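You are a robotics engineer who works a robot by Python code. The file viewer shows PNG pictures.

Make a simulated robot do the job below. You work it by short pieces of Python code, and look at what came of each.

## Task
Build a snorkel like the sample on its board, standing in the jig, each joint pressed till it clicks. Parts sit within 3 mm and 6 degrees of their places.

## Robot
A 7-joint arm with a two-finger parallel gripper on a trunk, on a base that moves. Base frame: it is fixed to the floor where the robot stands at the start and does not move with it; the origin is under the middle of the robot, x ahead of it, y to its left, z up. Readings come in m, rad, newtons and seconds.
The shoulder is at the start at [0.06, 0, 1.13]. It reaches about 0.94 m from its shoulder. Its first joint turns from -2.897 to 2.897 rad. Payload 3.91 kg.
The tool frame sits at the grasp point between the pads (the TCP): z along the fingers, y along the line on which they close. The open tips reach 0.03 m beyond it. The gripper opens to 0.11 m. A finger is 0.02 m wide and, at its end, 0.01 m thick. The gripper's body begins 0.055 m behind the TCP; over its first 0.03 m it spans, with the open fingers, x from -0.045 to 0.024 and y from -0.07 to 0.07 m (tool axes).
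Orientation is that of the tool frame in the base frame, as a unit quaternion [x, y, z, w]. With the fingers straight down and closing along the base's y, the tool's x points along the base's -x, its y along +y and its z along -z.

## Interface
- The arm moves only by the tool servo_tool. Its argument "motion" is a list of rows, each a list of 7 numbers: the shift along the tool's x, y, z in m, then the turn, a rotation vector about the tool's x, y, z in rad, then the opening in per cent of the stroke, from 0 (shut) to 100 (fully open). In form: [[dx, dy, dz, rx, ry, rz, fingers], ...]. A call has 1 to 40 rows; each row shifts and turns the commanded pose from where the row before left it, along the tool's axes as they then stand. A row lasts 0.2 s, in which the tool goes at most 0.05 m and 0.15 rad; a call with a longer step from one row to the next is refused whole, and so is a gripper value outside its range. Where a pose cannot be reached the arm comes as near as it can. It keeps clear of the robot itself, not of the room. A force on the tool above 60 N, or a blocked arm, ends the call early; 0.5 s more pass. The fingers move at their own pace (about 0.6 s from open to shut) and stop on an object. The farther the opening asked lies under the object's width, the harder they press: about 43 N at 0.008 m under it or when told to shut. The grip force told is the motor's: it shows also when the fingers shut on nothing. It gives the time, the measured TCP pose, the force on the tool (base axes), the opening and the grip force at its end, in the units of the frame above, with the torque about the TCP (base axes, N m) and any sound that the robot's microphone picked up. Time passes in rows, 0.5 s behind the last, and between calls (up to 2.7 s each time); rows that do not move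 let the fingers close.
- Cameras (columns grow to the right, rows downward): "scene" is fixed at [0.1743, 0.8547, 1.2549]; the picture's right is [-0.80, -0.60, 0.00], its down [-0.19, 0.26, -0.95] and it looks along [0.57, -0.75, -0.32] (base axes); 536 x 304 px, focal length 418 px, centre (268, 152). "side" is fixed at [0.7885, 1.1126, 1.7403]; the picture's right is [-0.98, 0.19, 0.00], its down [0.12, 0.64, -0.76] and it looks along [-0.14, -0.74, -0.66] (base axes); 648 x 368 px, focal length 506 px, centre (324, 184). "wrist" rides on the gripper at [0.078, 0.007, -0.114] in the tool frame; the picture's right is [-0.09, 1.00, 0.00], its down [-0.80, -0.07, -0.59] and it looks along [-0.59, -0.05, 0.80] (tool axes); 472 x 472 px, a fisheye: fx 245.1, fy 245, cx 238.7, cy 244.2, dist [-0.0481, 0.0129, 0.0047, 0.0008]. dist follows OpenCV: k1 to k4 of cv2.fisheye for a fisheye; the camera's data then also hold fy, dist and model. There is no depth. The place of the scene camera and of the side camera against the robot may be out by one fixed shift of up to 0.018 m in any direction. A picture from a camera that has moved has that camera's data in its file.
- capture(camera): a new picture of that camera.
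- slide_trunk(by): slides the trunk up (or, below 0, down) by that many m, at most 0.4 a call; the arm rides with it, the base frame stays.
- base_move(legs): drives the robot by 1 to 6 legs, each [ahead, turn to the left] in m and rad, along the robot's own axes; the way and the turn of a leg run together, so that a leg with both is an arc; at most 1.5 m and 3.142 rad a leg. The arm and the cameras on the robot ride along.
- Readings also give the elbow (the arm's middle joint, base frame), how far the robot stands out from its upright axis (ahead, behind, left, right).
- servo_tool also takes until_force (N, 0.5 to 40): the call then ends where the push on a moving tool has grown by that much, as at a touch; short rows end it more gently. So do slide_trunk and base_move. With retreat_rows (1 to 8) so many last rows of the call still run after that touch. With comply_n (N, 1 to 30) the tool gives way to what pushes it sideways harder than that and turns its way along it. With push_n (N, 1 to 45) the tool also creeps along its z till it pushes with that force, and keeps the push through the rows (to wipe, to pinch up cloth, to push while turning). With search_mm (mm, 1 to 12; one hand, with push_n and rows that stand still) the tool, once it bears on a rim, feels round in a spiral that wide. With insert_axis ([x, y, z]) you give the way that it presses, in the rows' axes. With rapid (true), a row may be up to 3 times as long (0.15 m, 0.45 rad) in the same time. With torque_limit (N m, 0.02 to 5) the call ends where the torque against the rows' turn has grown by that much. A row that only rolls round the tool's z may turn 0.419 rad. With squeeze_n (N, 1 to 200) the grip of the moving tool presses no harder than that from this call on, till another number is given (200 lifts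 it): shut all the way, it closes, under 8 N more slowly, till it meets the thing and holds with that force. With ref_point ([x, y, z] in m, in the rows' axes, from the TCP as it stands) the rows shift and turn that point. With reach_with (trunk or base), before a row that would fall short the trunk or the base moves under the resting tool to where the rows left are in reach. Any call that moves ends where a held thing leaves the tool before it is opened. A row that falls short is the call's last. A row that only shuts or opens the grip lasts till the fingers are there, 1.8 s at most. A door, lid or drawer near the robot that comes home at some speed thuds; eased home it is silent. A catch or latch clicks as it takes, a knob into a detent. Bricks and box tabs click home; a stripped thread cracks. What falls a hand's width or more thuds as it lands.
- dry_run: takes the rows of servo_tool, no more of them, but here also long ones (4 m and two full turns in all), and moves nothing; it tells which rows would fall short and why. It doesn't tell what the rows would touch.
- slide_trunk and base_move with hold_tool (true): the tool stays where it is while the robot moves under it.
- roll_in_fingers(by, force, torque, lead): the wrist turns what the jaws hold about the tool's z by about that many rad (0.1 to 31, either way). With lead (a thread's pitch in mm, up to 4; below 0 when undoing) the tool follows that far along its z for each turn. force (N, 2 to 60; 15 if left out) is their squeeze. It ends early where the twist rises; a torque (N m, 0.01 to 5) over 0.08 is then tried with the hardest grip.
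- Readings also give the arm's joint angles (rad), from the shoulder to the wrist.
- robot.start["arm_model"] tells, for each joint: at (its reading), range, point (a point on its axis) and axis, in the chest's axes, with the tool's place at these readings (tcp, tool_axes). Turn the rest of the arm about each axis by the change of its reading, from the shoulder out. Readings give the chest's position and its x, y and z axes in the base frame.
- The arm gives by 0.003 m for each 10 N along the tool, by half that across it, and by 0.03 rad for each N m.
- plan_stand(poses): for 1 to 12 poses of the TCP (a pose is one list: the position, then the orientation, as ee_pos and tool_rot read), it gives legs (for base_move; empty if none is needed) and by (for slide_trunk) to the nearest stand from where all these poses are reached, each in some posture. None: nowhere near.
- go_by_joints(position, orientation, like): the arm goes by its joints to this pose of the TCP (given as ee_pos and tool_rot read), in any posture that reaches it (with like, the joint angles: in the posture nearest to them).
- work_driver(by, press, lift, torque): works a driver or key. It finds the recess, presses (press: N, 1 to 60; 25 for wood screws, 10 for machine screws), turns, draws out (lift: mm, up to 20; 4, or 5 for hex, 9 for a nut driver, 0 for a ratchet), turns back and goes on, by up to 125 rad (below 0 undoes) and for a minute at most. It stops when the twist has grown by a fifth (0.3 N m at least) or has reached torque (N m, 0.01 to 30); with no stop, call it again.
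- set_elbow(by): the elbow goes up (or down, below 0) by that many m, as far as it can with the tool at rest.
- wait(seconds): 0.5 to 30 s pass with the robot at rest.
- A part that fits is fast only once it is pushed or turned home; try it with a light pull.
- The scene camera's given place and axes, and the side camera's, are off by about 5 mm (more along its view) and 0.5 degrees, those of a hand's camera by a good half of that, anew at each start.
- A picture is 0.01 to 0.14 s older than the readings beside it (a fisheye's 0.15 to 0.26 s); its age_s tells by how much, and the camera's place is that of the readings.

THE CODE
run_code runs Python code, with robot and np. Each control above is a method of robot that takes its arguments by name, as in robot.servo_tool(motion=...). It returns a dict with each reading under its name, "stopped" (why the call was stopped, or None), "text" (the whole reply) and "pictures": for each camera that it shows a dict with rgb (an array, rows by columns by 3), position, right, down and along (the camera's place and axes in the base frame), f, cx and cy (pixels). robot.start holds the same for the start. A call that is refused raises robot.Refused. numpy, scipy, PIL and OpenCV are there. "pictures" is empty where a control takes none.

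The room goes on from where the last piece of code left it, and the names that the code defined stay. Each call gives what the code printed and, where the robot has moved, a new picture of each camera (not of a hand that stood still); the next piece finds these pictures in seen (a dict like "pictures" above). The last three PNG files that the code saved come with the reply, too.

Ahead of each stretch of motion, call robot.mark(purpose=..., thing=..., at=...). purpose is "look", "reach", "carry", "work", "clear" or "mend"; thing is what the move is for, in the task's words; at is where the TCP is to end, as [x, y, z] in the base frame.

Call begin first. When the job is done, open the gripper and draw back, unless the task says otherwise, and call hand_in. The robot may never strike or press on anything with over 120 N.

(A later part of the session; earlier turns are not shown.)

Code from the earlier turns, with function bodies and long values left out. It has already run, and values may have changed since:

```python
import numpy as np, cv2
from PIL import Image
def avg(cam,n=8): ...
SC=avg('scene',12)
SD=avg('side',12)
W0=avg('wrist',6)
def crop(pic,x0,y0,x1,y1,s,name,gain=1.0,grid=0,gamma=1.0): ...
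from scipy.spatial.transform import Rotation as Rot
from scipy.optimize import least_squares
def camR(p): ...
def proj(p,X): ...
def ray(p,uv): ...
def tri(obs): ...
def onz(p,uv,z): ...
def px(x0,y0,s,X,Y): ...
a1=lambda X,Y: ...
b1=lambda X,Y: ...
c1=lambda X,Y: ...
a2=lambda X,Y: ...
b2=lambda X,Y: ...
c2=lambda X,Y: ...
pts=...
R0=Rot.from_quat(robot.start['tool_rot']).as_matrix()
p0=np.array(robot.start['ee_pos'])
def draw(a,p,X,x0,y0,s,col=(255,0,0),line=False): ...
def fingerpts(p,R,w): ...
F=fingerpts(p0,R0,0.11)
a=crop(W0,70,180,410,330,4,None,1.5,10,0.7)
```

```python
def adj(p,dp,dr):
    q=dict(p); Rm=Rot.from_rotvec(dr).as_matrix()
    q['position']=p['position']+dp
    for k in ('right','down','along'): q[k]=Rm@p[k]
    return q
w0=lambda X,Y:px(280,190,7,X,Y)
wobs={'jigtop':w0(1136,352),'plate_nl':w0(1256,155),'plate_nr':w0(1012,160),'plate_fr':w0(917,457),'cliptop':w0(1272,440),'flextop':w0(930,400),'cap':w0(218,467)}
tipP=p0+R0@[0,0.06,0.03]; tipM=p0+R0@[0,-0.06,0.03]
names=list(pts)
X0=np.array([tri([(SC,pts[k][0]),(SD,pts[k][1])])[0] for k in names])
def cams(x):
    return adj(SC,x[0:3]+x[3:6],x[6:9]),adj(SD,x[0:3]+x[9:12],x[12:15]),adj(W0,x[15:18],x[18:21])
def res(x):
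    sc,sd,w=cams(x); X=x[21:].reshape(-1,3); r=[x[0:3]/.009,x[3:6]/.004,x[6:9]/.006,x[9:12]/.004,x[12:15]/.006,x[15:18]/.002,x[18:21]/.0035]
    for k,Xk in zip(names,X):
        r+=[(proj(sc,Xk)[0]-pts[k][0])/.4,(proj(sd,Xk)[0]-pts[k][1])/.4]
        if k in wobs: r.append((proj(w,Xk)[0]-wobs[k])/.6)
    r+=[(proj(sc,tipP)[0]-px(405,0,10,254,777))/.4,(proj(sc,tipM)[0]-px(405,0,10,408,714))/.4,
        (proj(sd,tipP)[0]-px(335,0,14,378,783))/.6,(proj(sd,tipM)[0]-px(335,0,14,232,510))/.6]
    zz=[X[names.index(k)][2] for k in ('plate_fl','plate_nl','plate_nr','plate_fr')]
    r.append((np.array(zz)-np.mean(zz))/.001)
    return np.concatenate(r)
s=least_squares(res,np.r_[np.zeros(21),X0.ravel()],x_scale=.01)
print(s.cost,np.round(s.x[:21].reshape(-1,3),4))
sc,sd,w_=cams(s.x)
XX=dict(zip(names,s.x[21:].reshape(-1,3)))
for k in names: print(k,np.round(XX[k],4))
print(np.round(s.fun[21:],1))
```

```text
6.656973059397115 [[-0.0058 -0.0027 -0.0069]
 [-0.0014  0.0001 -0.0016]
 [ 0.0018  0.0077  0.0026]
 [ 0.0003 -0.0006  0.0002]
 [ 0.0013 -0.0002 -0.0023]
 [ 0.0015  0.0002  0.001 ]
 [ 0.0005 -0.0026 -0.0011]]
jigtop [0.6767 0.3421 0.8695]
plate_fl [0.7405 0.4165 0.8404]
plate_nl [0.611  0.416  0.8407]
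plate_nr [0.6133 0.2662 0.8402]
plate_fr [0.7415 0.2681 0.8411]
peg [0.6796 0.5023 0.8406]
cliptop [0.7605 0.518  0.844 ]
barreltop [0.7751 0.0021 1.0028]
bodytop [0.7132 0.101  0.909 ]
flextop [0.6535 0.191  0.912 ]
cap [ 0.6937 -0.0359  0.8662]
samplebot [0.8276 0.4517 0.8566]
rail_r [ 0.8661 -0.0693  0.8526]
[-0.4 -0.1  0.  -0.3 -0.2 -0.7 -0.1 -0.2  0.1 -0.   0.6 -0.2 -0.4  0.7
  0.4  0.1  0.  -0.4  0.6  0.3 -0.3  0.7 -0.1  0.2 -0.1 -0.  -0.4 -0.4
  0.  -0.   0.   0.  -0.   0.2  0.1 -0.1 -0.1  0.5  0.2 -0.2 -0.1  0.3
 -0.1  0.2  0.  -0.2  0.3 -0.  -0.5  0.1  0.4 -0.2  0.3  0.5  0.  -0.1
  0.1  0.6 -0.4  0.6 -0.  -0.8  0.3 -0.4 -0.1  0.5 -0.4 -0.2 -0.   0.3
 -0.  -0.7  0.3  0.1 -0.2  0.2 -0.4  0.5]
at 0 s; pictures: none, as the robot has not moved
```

```python
def zat(p,uv,xy):
    d=ray(p,uv); t=np.dot(np.array(xy)-p['position'][:2],d[:2])/np.dot(d[:2],d[:2]); return p['position'][2]+t*d[2]
def wid(p,u0,u1,v,X):
    a=ray(p,(u0,v)); b=ray(p,(u1,v)); return np.arccos(a@b)*np.linalg.norm(X-p['position'])
def circ(c,r,n=60,ax=(0,0,1)):
    ax=np.array(ax,float); ax/=np.linalg.norm(ax); e1=np.cross(ax,[0,1,0] if abs(ax[1])<.9 else [1,0,0]); e1/=np.linalg.norm(e1); e2=np.cross(ax,e1)
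    t=np.linspace(0,2*np.pi,n); return np.array(c)+r*(np.outer(np.cos(t),e1)+np.outer(np.sin(t),e2))
J=XX['jigtop']
print('jig outer',wid(sc,a1(888,600)[0],a1(1136,600)[0],a1(0,600)[1],J),wid(sd,a2(718,570)[0],a2(922,570)[0],a2(0,570)[1],J),'inner',wid(sd,a2(752,570)[0],a2(888,570)[0],a2(0,570)[1],J),wid(sc,a1(928,600)[0],a1(1098,600)[0],a1(0,600)[1],J))
B=XX['barreltop']
print('barrel d',wid(sc,b1(320,300)[0],b1(403,300)[0],b1(0,300)[1],B-[0,0,.06]),'collar z',zat(sc,b1(358,441),B[:2]),'shoulder',zat(sc,b1(362,115),B[:2]),'bottom',zat(sd,c1(328,555),B[:2]))
Fx=XX['flextop']
print('flex d',wid(sc,b1(257,850)[0],b1(357,850)[0],b1(0,850)[1],Fx-[0,0,.04]),'cuff',wid(sc,b1(250,850)[0],b1(362,850)[0],b1(0,960)[1],Fx-[0,0,.07]),'spigot',wid(sc,b1(267,850)[0],b1(349,850)[0],b1(0,690)[1],Fx),'shoulder z',zat(sc,b1(308,715),Fx[:2]),'bottom',zat(sc,b1(306,985),Fx[:2]),zat(sd,c1(817,930),Fx[:2]))
Bo=XX['bodytop']
print('body d',wid(sc,b1(277,600)[0],b1(386,600)[0],b1(0,600)[1],Bo),'spig',wid(sc,b1(291,600)[0],b1(372,600)[0],b1(0,540)[1],Bo),'shoulder',zat(sc,b1(331,572),Bo[:2]),'yellow top',zat(sc,b1(331,695),Bo[:2]),'bot',zat(sc,b1(331,795),Bo[:2]))
C=XX['cap']
print('cap d',wid(sc,b1(591,600)[0],b1(728,600)[0],b1(0,560)[1],C),'neck',wid(sc,b1(603,600)[0],b1(710,600)[0],b1(0,650)[1],C),'top',zat(sc,b1(660,498),C[:2]),'bot',zat(sc,b1(657,665),C[:2]))
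K=XX['cliptop']
print('clip od',wid(sd,b2(409,288)[0],b2(547,288)[0],b2(0,288)[1],K),'id',wid(sd,b2(425,288)[0],b2(531,288)[0],b2(0,288)[1],K))
for nm,o in {'tabA':(c2(333,345),b2(402,374)),'tabB':(c2(402,302),b2(367,282)),'lugL':(b1(137,655),c1(497,730)),'lugR':(b1(215,697),c1(600,730)),'mouth':(b1(205,665),c1(547,718)),'slot':(a1(1092,612),a2(912,553))}.items():
    X,e=tri([(sc,o[0]),(sd,o[1])]); print(nm,np.round(X,4),e)
print('sample')
for nm,o in {'bot':(a1(148,630),a2(257,1045)),'blk/blue':(a1(635,412),a2(220,610)),'clip':(a1(862,312),a2(201,398)),'cap':(a1(1158,180),a2(168,105)),'lug1':(a1(470,552),a2(466,803)),'lug2':(a1(492,668),a2(474,884))}.items():
    X,e=tri([(sc,o[0]),(sd,o[1])]); print(nm,np.round(X,4),e)
def Rdown(yaw):  # yaw=0: standard (tool x = -base x)
    return Rot.from_euler('z',yaw,degrees=True).as_matrix()@R0
def Q(R): return Rot.from_matrix(R).as_quat().tolist()
poses=[[.713,.101,.9]+Q(Rdown(-95)),[.677,.342,.9]+Q(Rdown(0)),[.775,0,1.0]+Q(Rdown(0)),[.677,.342,1.25]+Q(Rdown(0)),[.76,.518,.86]+Q(Rdown(20)),[.694,-.036,.87]+Q(Rdown(0))]
print(robot.plan_stand(poses=poses)['text'])
```

```text
jig outer 0.05227736762976366 0.05154672727276735 inner 0.034367612184308206 0.035843785244131926
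barrel d 0.023989759536055682 collar z 0.8932363585060263 shoulder 0.9912606676719514 bottom 0.8334649216721597
flex d 0.023879716200856087 cuff 0.02703626297530382 spigot 0.019301999998438 shoulder z 0.9004845242351311 bottom 0.8295206538726942 0.8293876697349262
body d 0.028625959149674234 spig 0.021281964994234282 shoulder 0.8959968362563547 yellow top 0.8609078270232624 bot 0.8317743766231571
cap d 0.039635121285436045 neck 0.030936869010520167 top 0.8827002372576098 bot 0.8306358643122069
clip od 0.03485341406029568 id 0.026772415148264922
tabA [0.7821 0.5368 0.8439] [array([-0.8,  0.8]), array([-0. , -0.9])]
tabB [0.788  0.51   0.8438] [array([-0.3,  0.3]), array([-0. , -0.3])]
lugL [0.7366 0.1518 0.8837] [array([ 0.3, -0.4]), array([-0.1,  0.5])]
lugR [0.7083 0.1548 0.8807] [array([ 0.5, -0.6]), array([-0.1,  0.7])]
mouth [0.7215 0.1441 0.881 ] [array([-0.1,  0.1]), array([ 0. , -0.1])]
slot [0.6531 0.3434 0.8718] [array([-0.4,  0.5]), array([ 0.1, -0.5])]
sample
bot [0.8276 0.4517 0.8566] [array([-0.2,  0.2]), array([ 0. , -0.3])]
blk/blue [0.8271 0.3172 0.8582] [array([-0.3,  0.3]), array([ 0. , -0.4])]
clip [0.8271 0.2419 0.8586] [array([-0.2,  0.3]), array([ 0. , -0.4])]
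cap [0.8292 0.1253 0.8588] [array([-0.,  0.]), array([ 0., -0.])]
lug1 [0.7728 0.4068 0.8753] [array([ 0.2, -0.2]), array([-0. ,  0.3])]
lug2 [0.7729 0.4053 0.8452] [array([-0.4,  0.4]), array([ 0. , -0.5])]
legs: [[0.0, 0.785], [0.3182, 0.0], [0.0, -0.785]]
by: 0.0
at 0 s; pictures: scene, wrist, side
```

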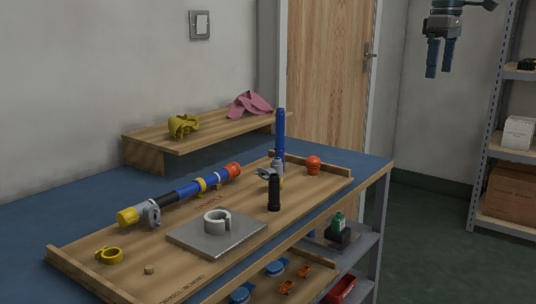

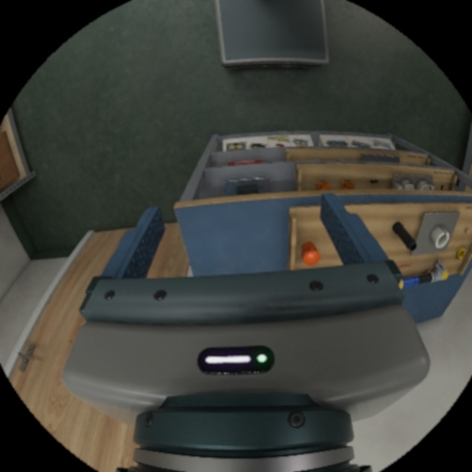

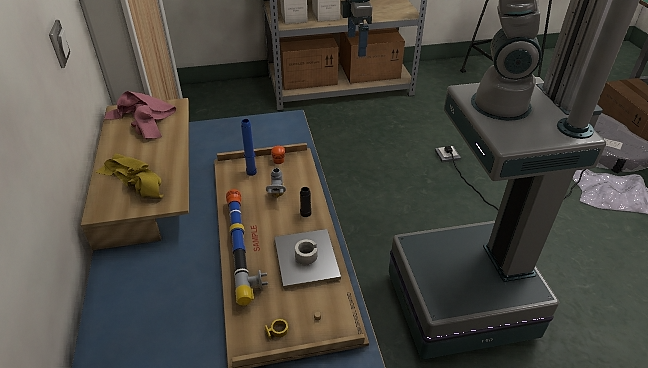

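```python
crop(SD,370,200,600,368,5,'a.png',1.6,10,0.7)
crop(W0,160,0,472,230,4,'b.png',1.6,10,0.7)
crop(SC,280,140,420,304,6,'c.png',1.6,10,0.7)
print('table edge',onz(sd,(304,111),.818),onz(sd,(383,366),.818),onz(w_,(175,207),.818))
AM=robot.start['arm_model']
def fk(q):
    R=np.eye(3); t=np.zeros(3); pts_=[]
    for i in range(7):
        a=np.array(AM['axis'][i]); p=np.array(AM['point'][i]); pts_.append(R@p+t)
        Ri=Rot.from_rotvec(a/np.linalg.norm(a)*(q[i]-AM['at'][i])).as_matrix()
        t=R@(p-Ri@p)+t; R=R@Ri
    return R@np.array(AM['tcp'])+t, R@np.array(AM['tool_axes']).T, np.array(pts_)
print(fk(AM['at'])[:2])
print(fk([0,0,0,0,0,0,0]))
```

```text
table edge [ 0.57748036 -0.29637464  0.818     ] [0.57256985 0.62989786 0.818     ] [ 0.57964381 -0.30543469  0.818     ]
(array([ 0.4436, -0.1656,  0.0014]), array([[-1.e+00,  1.e-04,  0.e+00],
       [ 1.e-04,  1.e+00,  0.e+00],
       [ 0.e+00,  0.e+00, -1.e+00]]))
(array([ 5.99250563e-02, -9.03396259e-05,  9.35069889e-01]), array([[ 9.99999948e-01, -3.15251246e-04, -1.17723899e-04],
       [ 3.15249060e-04,  9.99999955e-01, -1.85898697e-05],
       [ 1.17729755e-04,  1.85527564e-05,  9.99999993e-01]]), array([[ 6.00000000e-02,  0.00000000e+00, -1.59900000e-01],
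       [ 6.00000000e-02,  0.00000000e+00,  1.00000000e-04],
       [ 5.99579486e-02, -6.26022286e-05,  1.14014022e-01],
       [ 9.77752792e-02,  1.30839460e-06,  3.80091558e-01],
       [ 6.00190878e-02, -2.09605667e-06,  4.92145474e-01],
       [ 5.99491897e-02, -8.65287026e-05,  7.30069890e-01],
       [ 5.99409490e-02, -8.78299935e-05,  8.00069890e-01]]))
at 0 s; pictures: a.png, b.png, c.png
```

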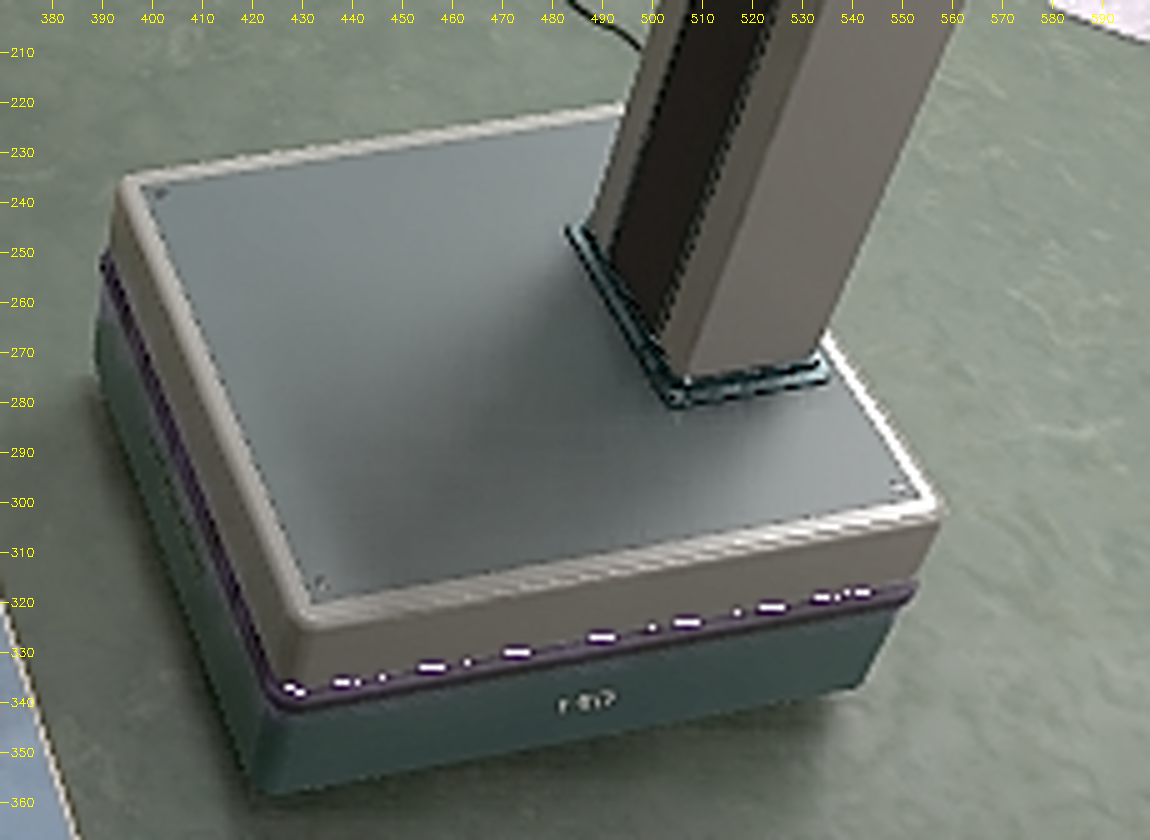

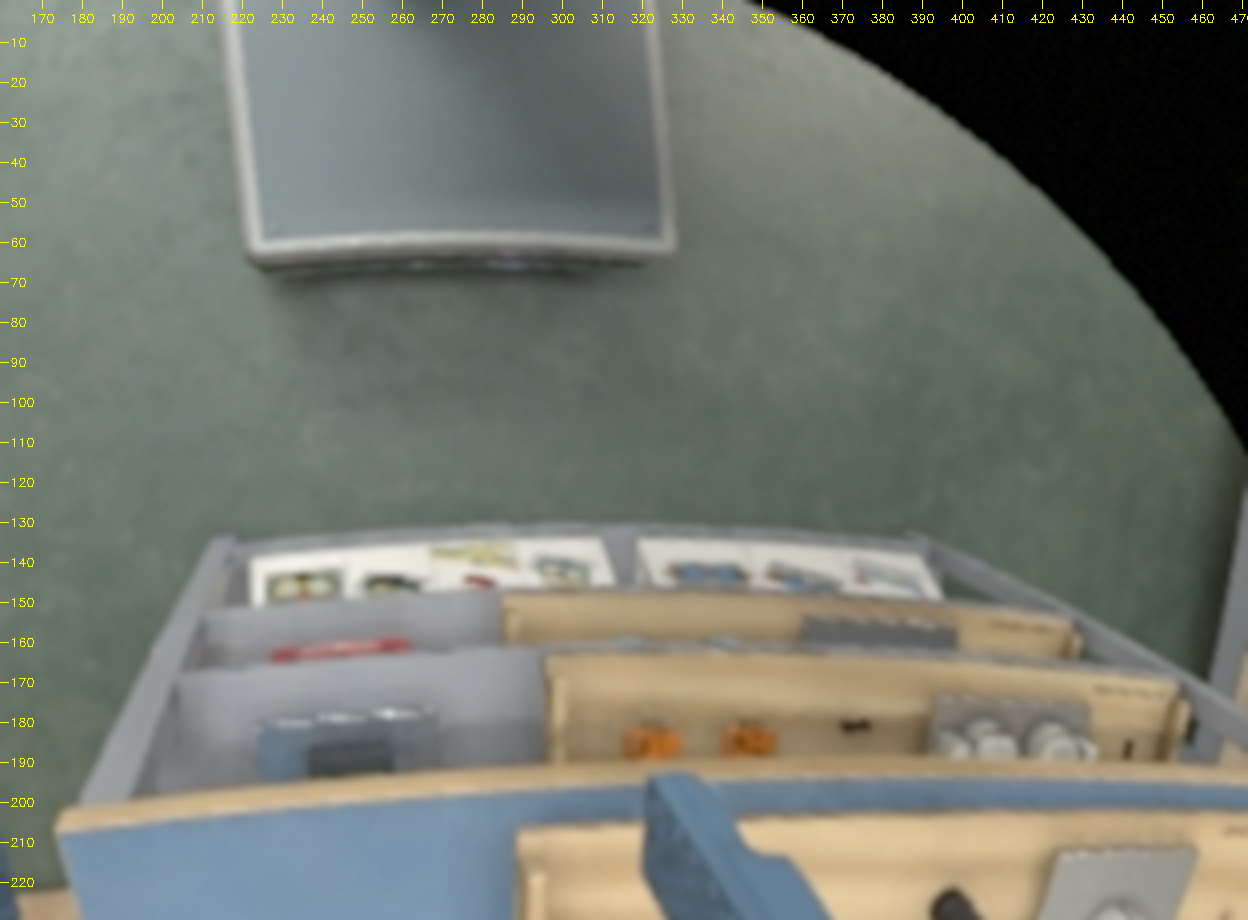

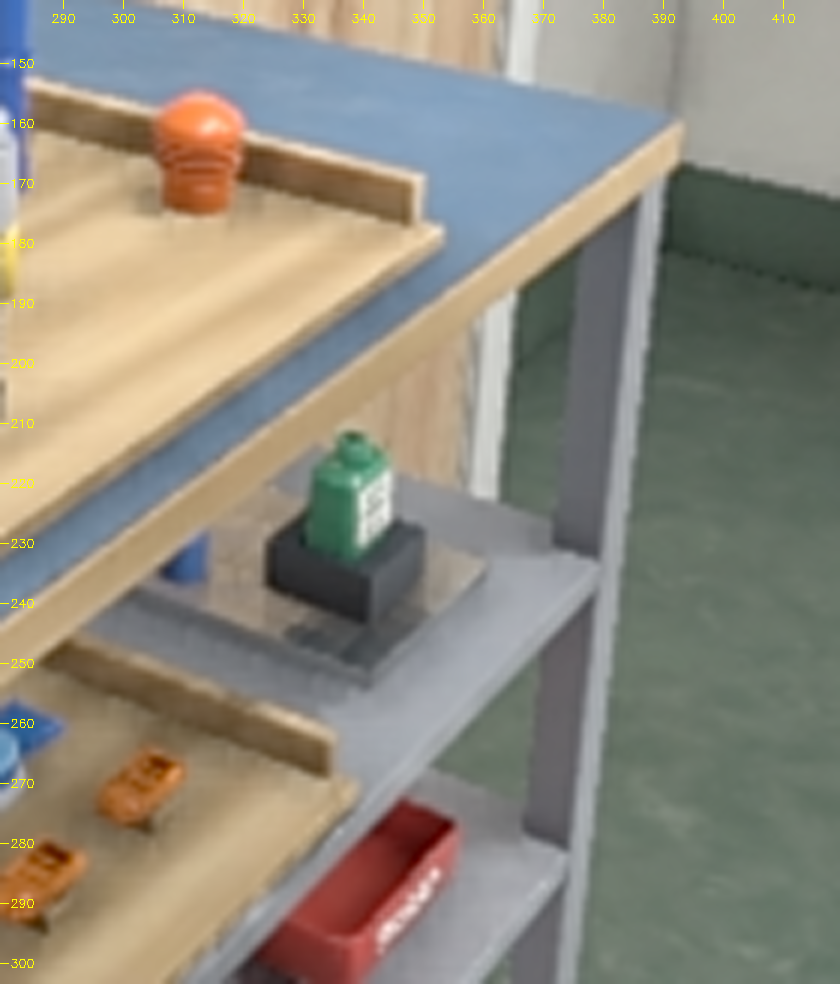

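```python
RG=np.array(AM['range'])
def Rtilt(psi,al):
    # fingers point toward azimuth psi, tilted al from straight down, camera (tool +x) on top
    z=np.array([np.sin(np.radians(al))*np.cos(np.radians(psi)),np.sin(np.radians(al))*np.sin(np.radians(psi)),-np.cos(np.radians(al))])
    x=np.array([np.cos(np.radians(al))*np.cos(np.radians(psi)),np.cos(np.radians(al))*np.sin(np.radians(psi)),np.sin(np.radians(al))])
    return np.stack([x,np.cross(z,x),z],1)
def Rtilt2(psi,al):
    R=Rtilt(psi,al); return R*np.array([-1,-1,1])
def ik(p,R,base,q0,h=1.13,w3=.01):
    Rb=Rot.from_euler('z',base[2]).as_matrix(); pl=Rb.T@(np.array(p)-[base[0],base[1],h]); Rl=Rb.T@R
    def f(q):
        a,b,_=fk(q); return np.r_[(a-pl)*10,Rot.from_matrix(b@Rl.T).as_rotvec()*3,w3*q[2],0.001*(q-q0)]
    s=least_squares(f,np.clip(q0,RG[:,0]+.01,RG[:,1]-.01),bounds=(RG[:,0],RG[:,1])); return s.x,np.linalg.norm(s.fun[:6])
def follow(seq,base):
    q=np.array(AM['at']); out=[]
    for nm,p,R in seq:
        q,e=ik(p,R,base,q); out.append((nm,q,e))
    return out
def arc(L,t): return (L/t*np.sin(t),L/t*(1-np.cos(t)),t)
for Rt in (Rtilt,Rtilt2):
  seq=[('body',[.713,.101,.9],Rdown(-100)),('jig',[.677,.342,.91],Rdown(0)),('barrel',[.775,0,1.0],Rdown(0)),('jigtop',[.677,.342,1.19],Rdown(0))]
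  if Rt is Rtilt: seq+=[('mid',[.7,.5,1.0],Rdown(100))]
  seq+=[('clip',[.745,.515,.857],Rt(12,40)),('mid',[.7,.5,1.1],Rt(-40,40)),('clipup',[.677,.358,1.19],Rt(-90,40)),('clipdn',[.677,.358,1.06],Rt(-90,40)),('cap',[.694,-.036,.88],Rdown(-90))]
  for base in (arc(.2,.5),arc(.24,1.2),(.17,.22,0)):
    print(Rt.__name__,np.round(base,3))
    for nm,q,e in follow(seq,base): print('  ',nm,np.round(q,2),round(e,3))
```

```text
Rtilt [0.192 0.049 0.5  ]
   body [ 0.43  0.7  -0.03  1.96  0.04  0.48  1.76] 0.0
   jig [-0.04  0.74  0.01  1.82 -0.02  0.58  0.56] 0.0
   barrel [ 0.65  0.63 -0.    1.69  0.    0.82 -0.15] 0.0
   jigtop [-0.05  0.35  0.    1.56 -0.    1.23  0.55] 0.0
   mid [-0.24  0.83  0.01  1.31 -0.01  1.01 -0.99] 0.0
   clip [-0.33  1.02 -0.    1.59 -1.73  0.39 -0.89] 0.0
   mid [-0.46  0.76  0.01  1.28 -0.74  1.28 -1.2 ] 0.0
   clipup [-0.26  0.62 -0.    1.25 -0.49  1.76 -0.78] 0.0
   clipdn [-0.26  0.75 -0.    1.42 -0.49  1.51 -0.64] 0.0
   cap [ 0.73  0.73 -0.03  1.97  0.04  0.43  1.29] 0.0
Rtilt [0.186 0.128 1.2  ]
   body [ 1.34  0.76 -0.03  1.81  0.04  0.57  1.55] 0.0
   jig [ 0.89  0.72  0.01  1.87 -0.02  0.56  0.34] 0.0
   barrel [ 1.51  0.76  0.    1.43 -0.    0.95 -0.31] 0.0
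   jigtop [ 0.88  0.31  0.    1.61 -0.    1.22  0.33] 0.0
   mid [ 0.63  0.74  0.01  1.48 -0.01  0.92 -1.17] 0.0
   clip [ 0.31  0.99 -0.33  1.77  0.42 -0.21 -3.  ] 0.0
   mid [ 0.39  0.61 -0.02  1.55 -0.8   1.08 -1.22] 0.0
   clipup [ 0.62  0.52 -0.    1.43 -0.57  1.61 -0.89] 0.0
   clipdn [ 0.62  0.66 -0.    1.58 -0.58  1.36 -0.73] 0.0
   cap [ 1.47  0.85 -0.21  1.72 -2.86 -0.6  -2.21] 0.0
Rtilt [0.17 0.22 0.  ]
   body [ 0.23  0.74 -0.02  1.86  0.03  0.54  1.48] 0.0
   jig [-0.25  0.67  0.02  1.98 -0.02  0.49  0.29] 0.0
   barrel [ 0.38  0.74  0.    1.47 -0.    0.93 -0.38] 0.0
   jigtop [-0.26  0.23  0.    1.72 -0.    1.19  0.27] 0.0
   mid [-0.53  0.65  0.01  1.65 -0.01  0.84 -1.2 ] 0.0
   clip [-0.82  0.93 -0.27  1.91  0.36 -0.32 -3.  ] 0.0
   mid [-0.79  0.51 -0.02  1.72 -0.84  1.02 -1.17] 0.0
   clipup [-0.55  0.42 -0.    1.59 -0.58  1.54 -0.89] 0.0
   clipdn [-0.54  0.58 -0.    1.74 -0.61  1.29 -0.71] 0.0
   cap [ 0.49  0.83 -0.02  1.73  0.02  0.58  1.05] 0.0
Rtilt2 [0.192 0.049 0.5  ]
   body [ 0.43  0.7  -0.03  1.96  0.04  0.48  1.76] 0.0
   jig [-0.04  0.74  0.01  1.82 -0.02  0.58  0.56] 0.0
   barrel [ 0.65  0.63 -0.    1.69  0.    0.82 -0.15] 0.0
   jigtop [-0.05  0.35  0.    1.56 -0.    1.23  0.55] 0.0
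   clip [-0.73  1.12 -0.58  1.59 -0.1   0.01  0.97] 0.0
   mid [-0.47  0.76 -0.02  1.28 -0.72  1.27  1.94] 0.0
   clipup [-0.26  0.62 -0.    1.25 -0.49  1.76  2.36] 0.0
   clipdn [-0.26  0.75 -0.    1.42 -0.49  1.51  2.5 ] 0.0
   cap [ 0.76  0.73  0.02  1.97 -0.02  0.43  1.34] 0.0
Rtilt2 [0.186 0.128 1.2  ]
   body [ 1.34  0.76 -0.03  1.81  0.04  0.57  1.55] 0.0
   jig [ 0.89  0.72  0.01  1.87 -0.02  0.56  0.34] 0.0
   barrel [ 1.51  0.76  0.    1.43 -0.    0.95 -0.31] 0.0
   jigtop [ 0.88  0.31  0.    1.61 -0.    1.22  0.33] 0.0
   clip [ 0.54  0.96 -0.02  1.77  0.87 -0.35 -0.48] 0.0
   mid [ 0.41  0.61  0.01  1.55  2.33 -1.09 -1.21] 0.0
   clipup [ 0.62  0.52 -0.    1.43  2.57 -1.61 -0.89] 0.0
   clipdn [ 0.62  0.66 -0.    1.58  2.56 -1.36 -0.73] 0.0
   cap [ 1.78  0.85  0.21  1.72  2.86 -0.6  -1.78] 0.0
Rtilt2 [0.17 0.22 0.  ]
   body [ 0.23  0.74 -0.02  1.86  0.03  0.54  1.48] 0.0
   jig [-0.25  0.67  0.02  1.98 -0.02  0.49  0.29] 0.0
   barrel [ 0.38  0.74  0.    1.47 -0.    0.93 -0.38] 0.0
   jigtop [-0.26  0.23  0.    1.72 -0.    1.19  0.27] 0.0
   clip [-0.62  0.91 -0.02  1.91  0.65 -0.41 -0.29] 0.0
   mid [-0.77  0.51  0.01  1.72  2.29 -1.03 -1.16] 0.0
   clipup [-0.54  0.42 -0.    1.59  2.56 -1.55 -0.89] 0.0
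   clipdn [-0.54  0.58 -0.    1.74  2.53 -1.29 -0.71] 0.0
   cap [ 0.66  0.85  0.21  1.73  2.86 -0.6  -1.86] 0.0
at 0 s; pictures: none, as the robot has not moved
```

```python
ST={}
def upd(r,show=True):
    ST['p']=np.array(r['ee_pos']); ST['R']=Rot.from_quat(r['tool_rot']).as_matrix(); ST['r']=r
    if show: print(r['text'])
    return r
robot.mark(purpose='reach',thing='snorkel mouthpiece body',at=[0.65,0.144,1.131])
r=upd(robot.base_move(legs=[[0.195,0.55]]))
```

```text
clock: 2.1
ee_pos: [0.6478, 0.1449, 1.1303]
tool_rot: [-0.273, 0.962, -0.001, 0.0]
force: [-0.1, 0.4, -0.6]
ft_torque: [-0.01, 0.01, 0.01]
grip_width: 0.1099
gripper_force: 0.0
joint angles: [0.351, 0.178, -0.065, 1.976, 0.014, 0.988, -0.421]
elbow: [0.3371, 0.1031, 1.5003]
trunk travel left (down, up): [-0.575, 0.035]
robot x, y, heading: [0.1814, 0.0507, 0.555]
stands out: [0.5, 0.253, 0.27, 0.258]
chest position: [0.1832, 0.0524, 1.1304]
chest axes: [[0.8497, 0.5272, -0.0004], [-0.5272, 0.8497, -0.0001], [0.0003, 0.0003, 1.0]]
at 2 s; pictures: scene, wrist, side
```

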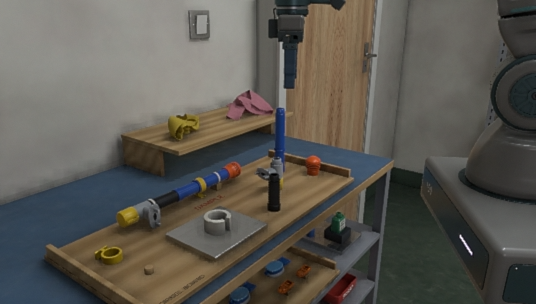

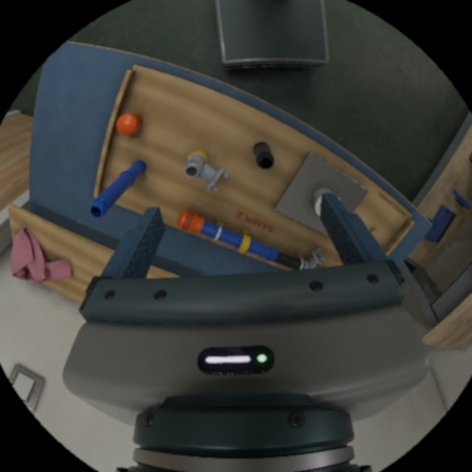

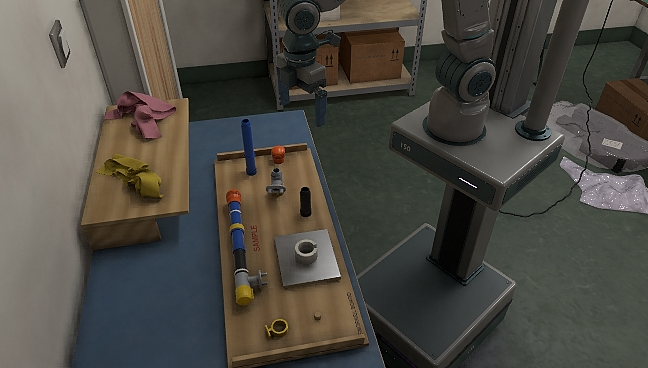

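```python
W1=avg('wrist',8); SC1=avg('scene',6); SD1=avg('side',6)
W1['tp']=ST['p'].copy(); W1['tR']=ST['R'].copy(); W0['tp']=p0; W0['tR']=R0
print({k:v for k,v in W1.items() if k not in('rgb','f32')})
print(W1['tR'].T@(W1['position']-W1['tp']), W0['tR'].T@(W0['position']-W0['tp']))
a=crop(W1,80,100,290,240,6,None,1.3,10,0.8); draw(a,W1,np.array(list(XX.values())),80,100,6); Image.fromarray(a).save('a.png')
a=crop(W1,170,140,420,290,5,None,1.3,10,0.8); draw(a,W1,np.array(list(XX.values())),170,140,5); Image.fromarray(a).save('b.png')
```

```text
{'position': array([0.5779, 0.1093, 1.2446]), 'right': array([-4.504e-01,  8.928e-01, -1.000e-04]), 'down': array([0.7177, 0.3621, 0.5947]), 'along': array([ 0.5311,  0.2677, -0.8039]), 'f': 245.1, 'cx': 238.7, 'cy': 244.2, 'fy': 245.0, 'dist': array([-0.0481,  0.0129,  0.0047,  0.0008]), 'model': 'fisheye', 'age_s': 0.199, 'tp': array([0.6478, 0.1449, 1.1303]), 'tR': array([[-8.50938124e-01, -5.25265657e-01,  5.46014196e-04],
       [-5.25265657e-01,  8.50936124e-01, -1.92405003e-03],
       [ 5.46014196e-04, -1.92405003e-03, -9.99998000e-01]])}
[ 0.07824244  0.00620282 -0.11426944] [ 0.079   0.0054 -0.114 ]
at 2 s; pictures: a.png, b.png
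```

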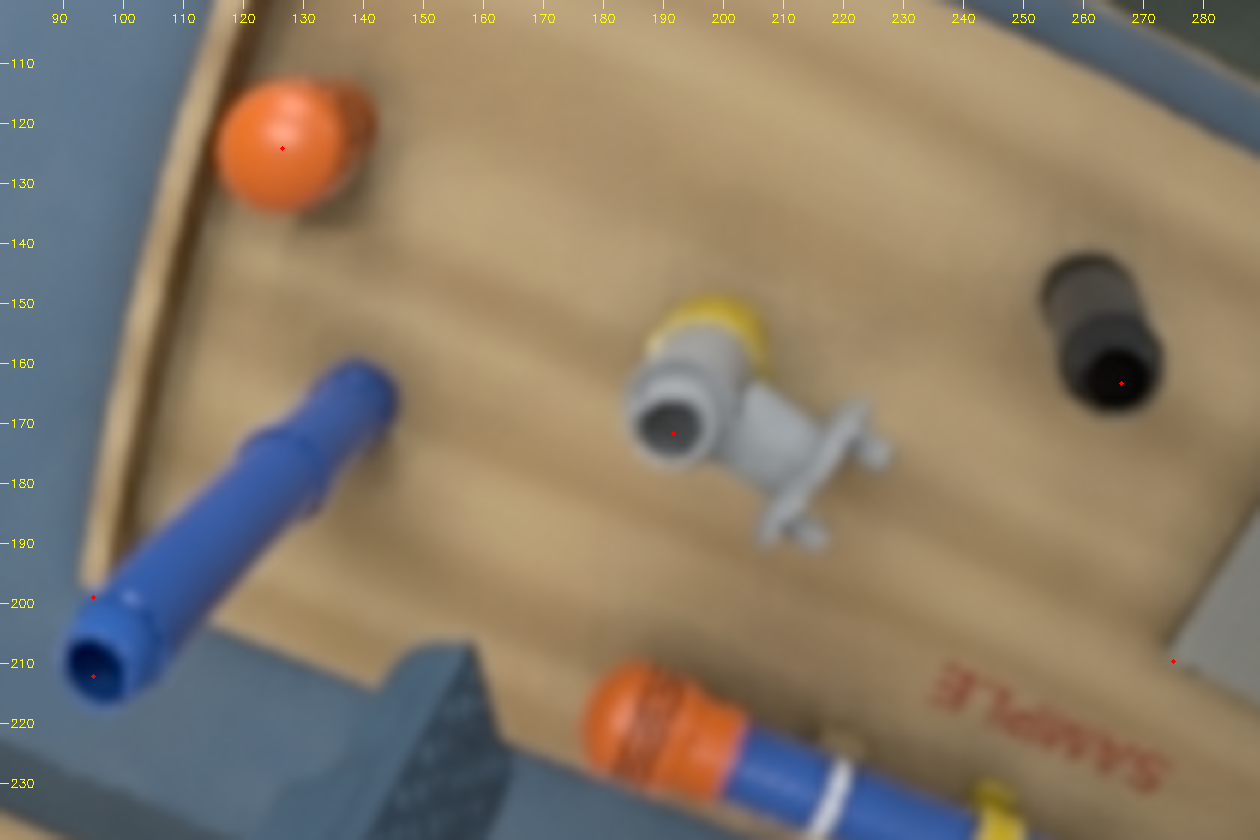

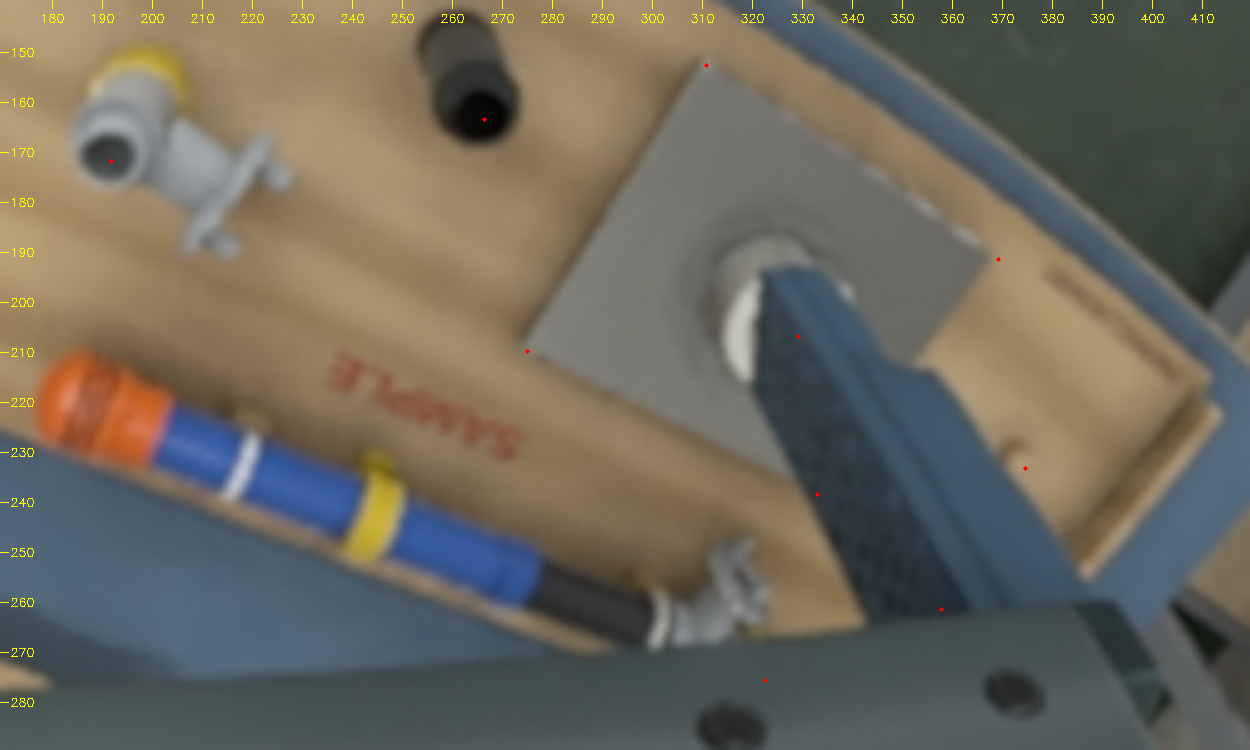

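```python
from scipy.spatial.transform import Slerp
from scipy.interpolate import BSpline
w1a=lambda X,Y:px(80,100,6,X,Y)
l1=onz(W1,w1a(876,453),.882); l2=onz(W1,w1a(812,536),.882); f1=onz(W1,w1a(862,402),.882); f2=onz(W1,w1a(765,548),.882); bt=onz(W1,w1a(669,427),.909)
print(l1,l2,bt,np.degrees(np.arctan2(*((l1+l2)/2-bt)[1::-1])),np.degrees(np.arctan2(*(f2-f1)[1::-1]))+90)
def yawof(R): return np.degrees(np.arctan2(-R[1,0],-R[0,0]))
def path(ctrl,Rs,g0,g1,vmax=.04,wmax=.135,rw=(0,1),gw=(0,1),ease=2.5,start=None):
    """ctrl: B-spline control points after the current place (last is the goal); Rs: orientations after the current one."""
    p,R=start if start else (ST['p'],ST['R'])
    C=np.array([p]+[np.array(c,float) for c in ctrl]); k=min(2,len(C)-1); n=len(C)
    t=np.r_[np.zeros(k),np.linspace(0,1,n-k+1),np.ones(k)]
    u=np.linspace(0,1,801); Pp=BSpline(t,C,k)(u)
    s=np.r_[0,np.cumsum(np.linalg.norm(np.diff(Pp,axis=0),axis=1))]; s=s/s[-1] if s[-1]>1e-6 else u
    RR=Rot.from_matrix([R]+list(Rs)); an=np.r_[0,np.cumsum((RR[:-1].inv()*RR[1:]).magnitude()+1e-6)]
    sl=Slerp(an/an[-1],RR)
    def win(s,w):
        x=np.clip((s-w[0])/(w[1]-w[0]),0,1); return x if w==(0,1) else .5*x+.5*x*x*(3-2*x)
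    Ro=sl(win(s,rw))
    c=np.sqrt((np.linalg.norm(np.diff(Pp,axis=0),axis=1)/vmax)**4+((Ro[:-1].inv()*Ro[1:]).magnitude()/wmax)**4)**.5+1e-9
    c=np.r_[0,np.cumsum(c)]; T=c[-1]
    e=min(ease,max(T,1)); N=max(2,int(np.ceil(T+e)))
    tt=np.linspace(0,N,N*50+1); v=np.minimum(1,np.minimum(tt,N-tt)/e); d=np.r_[0,np.cumsum((v[1:]+v[:-1])/2)]; d=d[::50]/d[-1]*T
    ui=np.interp(d,c,u); si=np.interp(ui,u,s)
    Pi=BSpline(t,C,k)(np.clip(ui,0,1)); Ri=sl(np.clip(win(si,rw),0,1)).as_matrix(); gi=g0+(g1-g0)*win(si,gw)
    rows=[]
    for i in range(1,N+1):
        rows.append([*(Ri[i-1].T@(Pi[i]-Pi[i-1])),*Rot.from_matrix(Ri[i-1].T@Ri[i]).as_rotvec(),float(np.clip(gi[i],0,100))])
    ST['plan']=(Pi,Ri)
    return [[float(x) for x in r] for r in rows]
def pct(w): return w/0.11*100
goal=[0.713,0.1005,0.955]
rows=path([[0.713,0.1005,1.05],goal],[Rdown(-101)],100,pct(.06),rw=(0,.9))
print(len(rows)); d=robot.dry_run(motion=rows); print(d['text'])
```

```text
[0.70653886 0.15101943 0.882     ] [0.73577019 0.14587428 0.882     ] [0.71214564 0.0993709  0.909     ] 79.59800793834121 83.30386964677103
21
every row is in reach
at 2 s; pictures: scene, wrist, side
```

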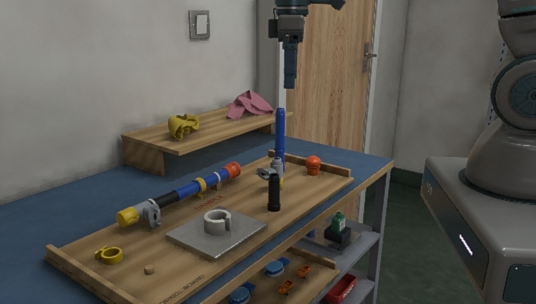

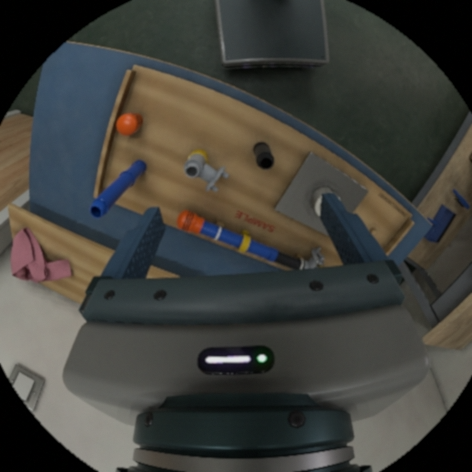

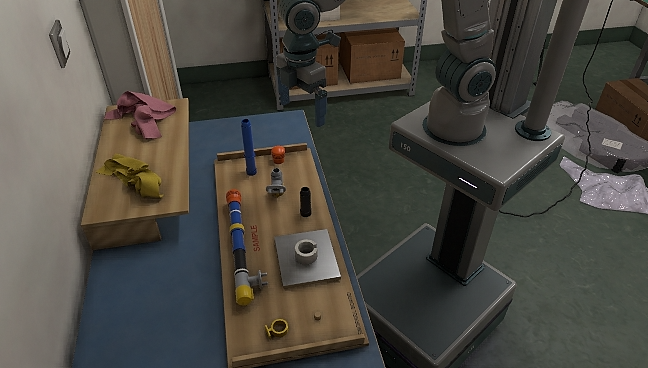

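```python
def go(rows,show=True,**kw):
    r=robot.servo_tool(motion=rows,**kw); return upd(r,show)
WV={'W0':W0,'W1':W1}
def look(name,n=6):
    w=avg('wrist',n); w['tp']=ST['p'].copy(); w['tR']=ST['R'].copy(); WV[name]=w
    print('cam in tool',np.round(w['tR'].T@(w['position']-w['tp']),4),np.round(w['tR'].T@w['along'],4),np.round(w['tR'].T@w['right'],4))
    return w
robot.mark(purpose='reach',thing='snorkel mouthpiece body',at=[0.713,0.1,0.898])
rows=path([[0.713,0.1,1.05],[0.7125,0.1,0.955]],[Rdown(-100)],100,pct(.06),rw=(0,.9))
r=go(rows); print(yawof(ST['R']))
W2=look('W2')
a=crop(W2,150,70,330,270,6,None,1.3,10,0.8); draw(a,W2,np.array(list(XX.values())),150,70,6); Image.fromarray(a).save('a.png')
```

```text
clock: 7.0
ee_pos: [0.7119, 0.0999, 0.9562]
tool_rot: [0.765, 0.644, -0.001, -0.003]
force: [0.0, -0.4, -0.7]
ft_torque: [-0.04, 0.03, -0.01]
grip_width: 0.0596
gripper_force: 0.2
joint angles: [0.169, 0.642, -0.452, 1.925, 0.436, 0.675, 1.408]
elbow: [0.4775, 0.164, 1.4147]
joints allow a turn about the tool's z of: [2.094, -5.76]
trunk travel left (down, up): [-0.575, 0.035]
robot x, y, heading: [0.1814, 0.0507, 0.557]
stands out: [0.558, 0.253, 0.27, 0.299]
chest position: [0.1829, 0.0522, 1.1304]
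chest axes: [[0.8493, 0.5279, 0.0], [-0.5279, 0.8493, 0.0], [0.0, 0.0, 1.0]]
-99.81703145275203
cam in tool [ 0.0788  0.0063 -0.1127] [-0.5938 -0.0503  0.803 ] [-0.0865  0.9962 -0.0016]
at 7 s; pictures: scene, wrist, side, a.png
```

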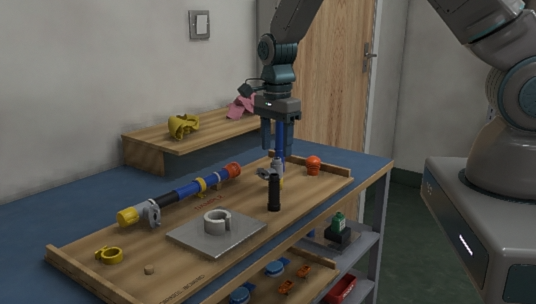

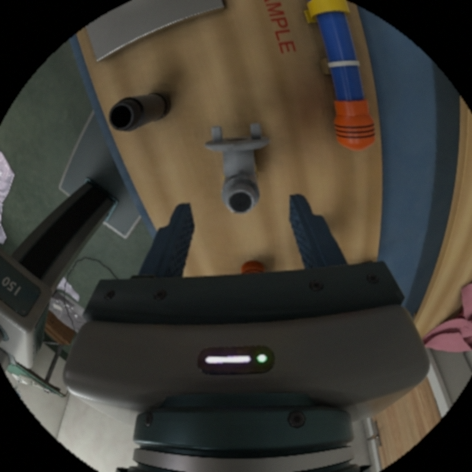

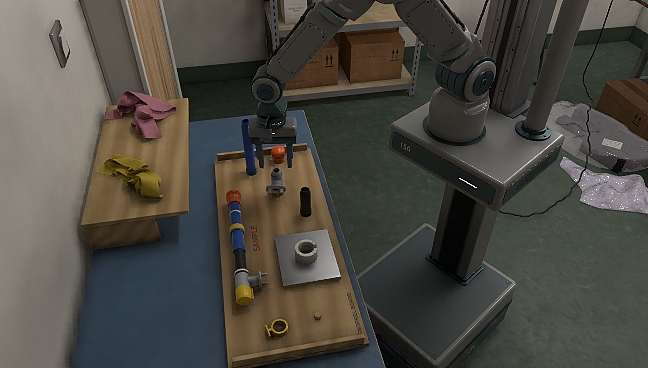

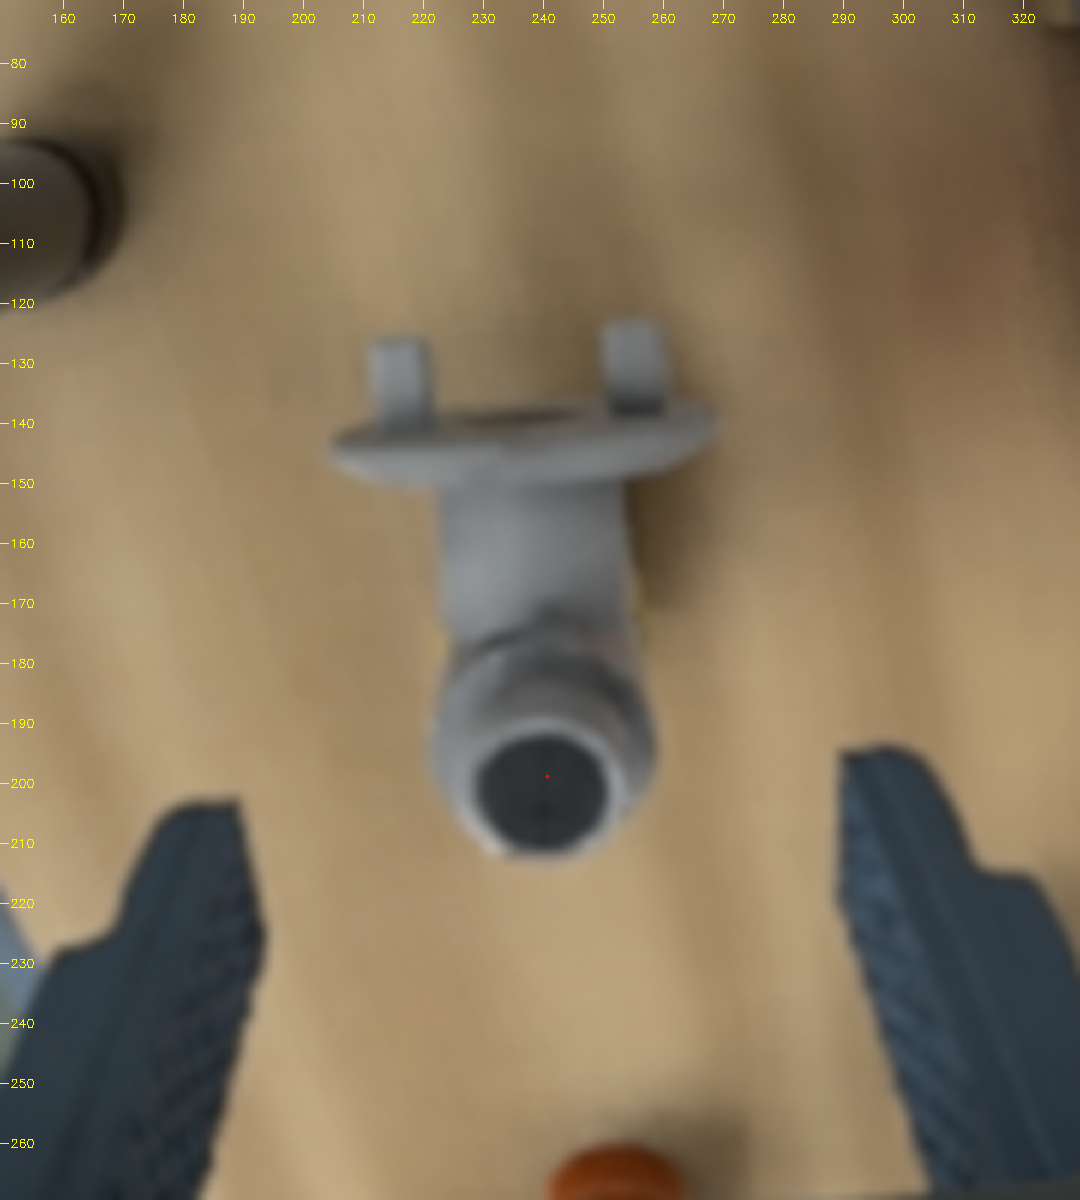

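```python
from scipy.ndimage import map_coordinates, gaussian_filter
def edges(pic,c,r,sign,span=3.0,arcs=((0,360),),n=72,ch=None,ax=(0,0,1),minstr=0.3):
    img=pic['f32'].mean(2) if ch is None else pic['f32']@np.array(ch,float)
    img=gaussian_filter(img,0.5); out=[]; st=[]
    for a in np.arange(0,360,360/n):
        if not any(((a-a0)%360)<=(a1-a0) for a0,a1 in arcs): continue
        t=np.radians(a); e=np.array([np.cos(t),np.sin(t),0]); tg=np.array([-np.sin(t),np.cos(t),0])
        u=proj(pic,[c+r*e,c+r*e+1e-4*tg,c+(r+1e-4)*e]); tt=u[1]-u[0]; nn=np.array([tt[1],-tt[0]]); nn/=np.linalg.norm(nn)
        if nn@(u[2]-u[0])<0: nn=-nn
        s=np.arange(-span,span+.01,.1); L=u[0]+np.outer(s,nn)
        pr=map_coordinates(img,[L[:,1],L[:,0]],order=3,mode='nearest'); g=np.gradient(pr,s)*sign if sign else np.abs(np.gradient(pr,s))
        i=np.argmax(g)
        if 0<i<len(s)-1: out.append(L[i]); st.append(g[i])
    out=np.array(out); st=np.array(st)
    return out[st>minstr*np.median(st)]
def fitc(pic,c,r,sign,it=3,fixr=False,**kw):
    c=np.array(c,float)
    for k in range(it):
        E=edges(pic,c,r,sign,**kw); Pz=np.array([onz(pic,e,c[2]) for e in E])
        s=least_squares(lambda x:(np.linalg.norm(Pz[:,:2]-x[:2],axis=1)-(r if fixr else x[2]))*1000,[c[0],c[1],r],loss='soft_l1',f_scale=.2,x_scale=.001)
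        c[:2]=s.x[:2]; r=r if fixr else s.x[2]
    return c,r,E,np.std(s.fun)
def show(pic,c,half,s,name,circles=(),E=None,gain=1.3,gamma=.8,extra=None):
    u=proj(pic,c)[0]; H,Wd=pic['rgb'].shape[:2]; x0=int(max(0,u[0]-half)); y0=int(max(0,u[1]-half))
    a=crop(pic,x0,y0,min(Wd,x0+2*half),min(H,y0+2*half),s,None,gain,10,gamma)
    for cc,rr in circles: draw(a,pic,circ(cc,rr),x0,y0,s,(0,255,0),True)
    if extra is not None: draw(a,pic,extra,x0,y0,s,(255,0,255))
    if E is not None:
        for e in E: cv2.circle(a,tuple(int(round(v)) for v in (e-[x0,y0]+.5)*s),1,(255,0,0),-1)
    if name: Image.fromarray(a).save(name)
    print(name,'origin',x0,y0,s)
    return a
OBS={}  # name -> list of (view, uv)
def ob(k,v,uv,sig=.3): OBS.setdefault(k,{})[v]=(np.array(uv,float),sig)
for k in names: ob(k,'SC',pts[k][0],.5); ob(k,'SD',pts[k][1],.5)
for k in wobs: ob(k,'W0',wobs[k],.8)
w1b=lambda X,Y:px(170,140,5,X,Y); w2a=lambda X,Y:px(150,70,6,X,Y)
for k,uv in {'cap':w1a(281,146),'plate_nr':w1b(706,58),'plate_fr':w1b(522,349),'plate_nl':w1b(992,255)}.items(): ob(k,'W1',uv,.7)
for k,v,uv,r_ in (('bodytop','W1',w1a(669,427),.0075),('flextop','W1',w1a(1116,380),.0075),('barreltop','W1',w1a(96,670),.0075),('bodytop','W2',w2a(542,793),.0075),('flextop','W2',(121,117),.0075)):
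    c,rr,E,sd_=fitc(WV[v],onz(WV[v],uv,XX[k][2]),r_,1,span=2); print(k,v,c,rr,sd_,len(E)); ob(k,v,proj(WV[v],c)[0],.25)
crop(W2,70,0,390,160,4,'a.png',1.5,10,0.7)
a=crop(W2,160,180,330,240,8,None,2,10,0.7); draw(a,W2,fingerpts(W2['tp'],W2['tR'],.0596),160,180,8); Image.fromarray(a).save('b.png')
a=crop(W1,135,180,350,245,6,None,2,10,0.7); draw(a,W1,fingerpts(W1['tp'],W1['tR'],.11),135,180,6); Image.fromarray(a).save('c.png')
```

```text
bodytop W1 [0.71225805 0.09978842 0.90903299] 0.007468550902671068 0.297291249433276 72
flextop W1 [0.65362801 0.19011334 0.91199409] 0.00834553577311837 0.8456117636394145 63
barreltop W1 [0.77352755 0.0025407  1.00284991] 0.007653652926001021 0.19987262090611424 72
bodytop W2 [0.7119575  0.09870971 0.90903299] 0.008055797750589145 0.13076871518196576 72
flextop W2 [0.6512387  0.18795806 0.91199409] 0.008686007540145637 0.4403194974156791 66
at 7 s; pictures: a.png, b.png, c.png
```

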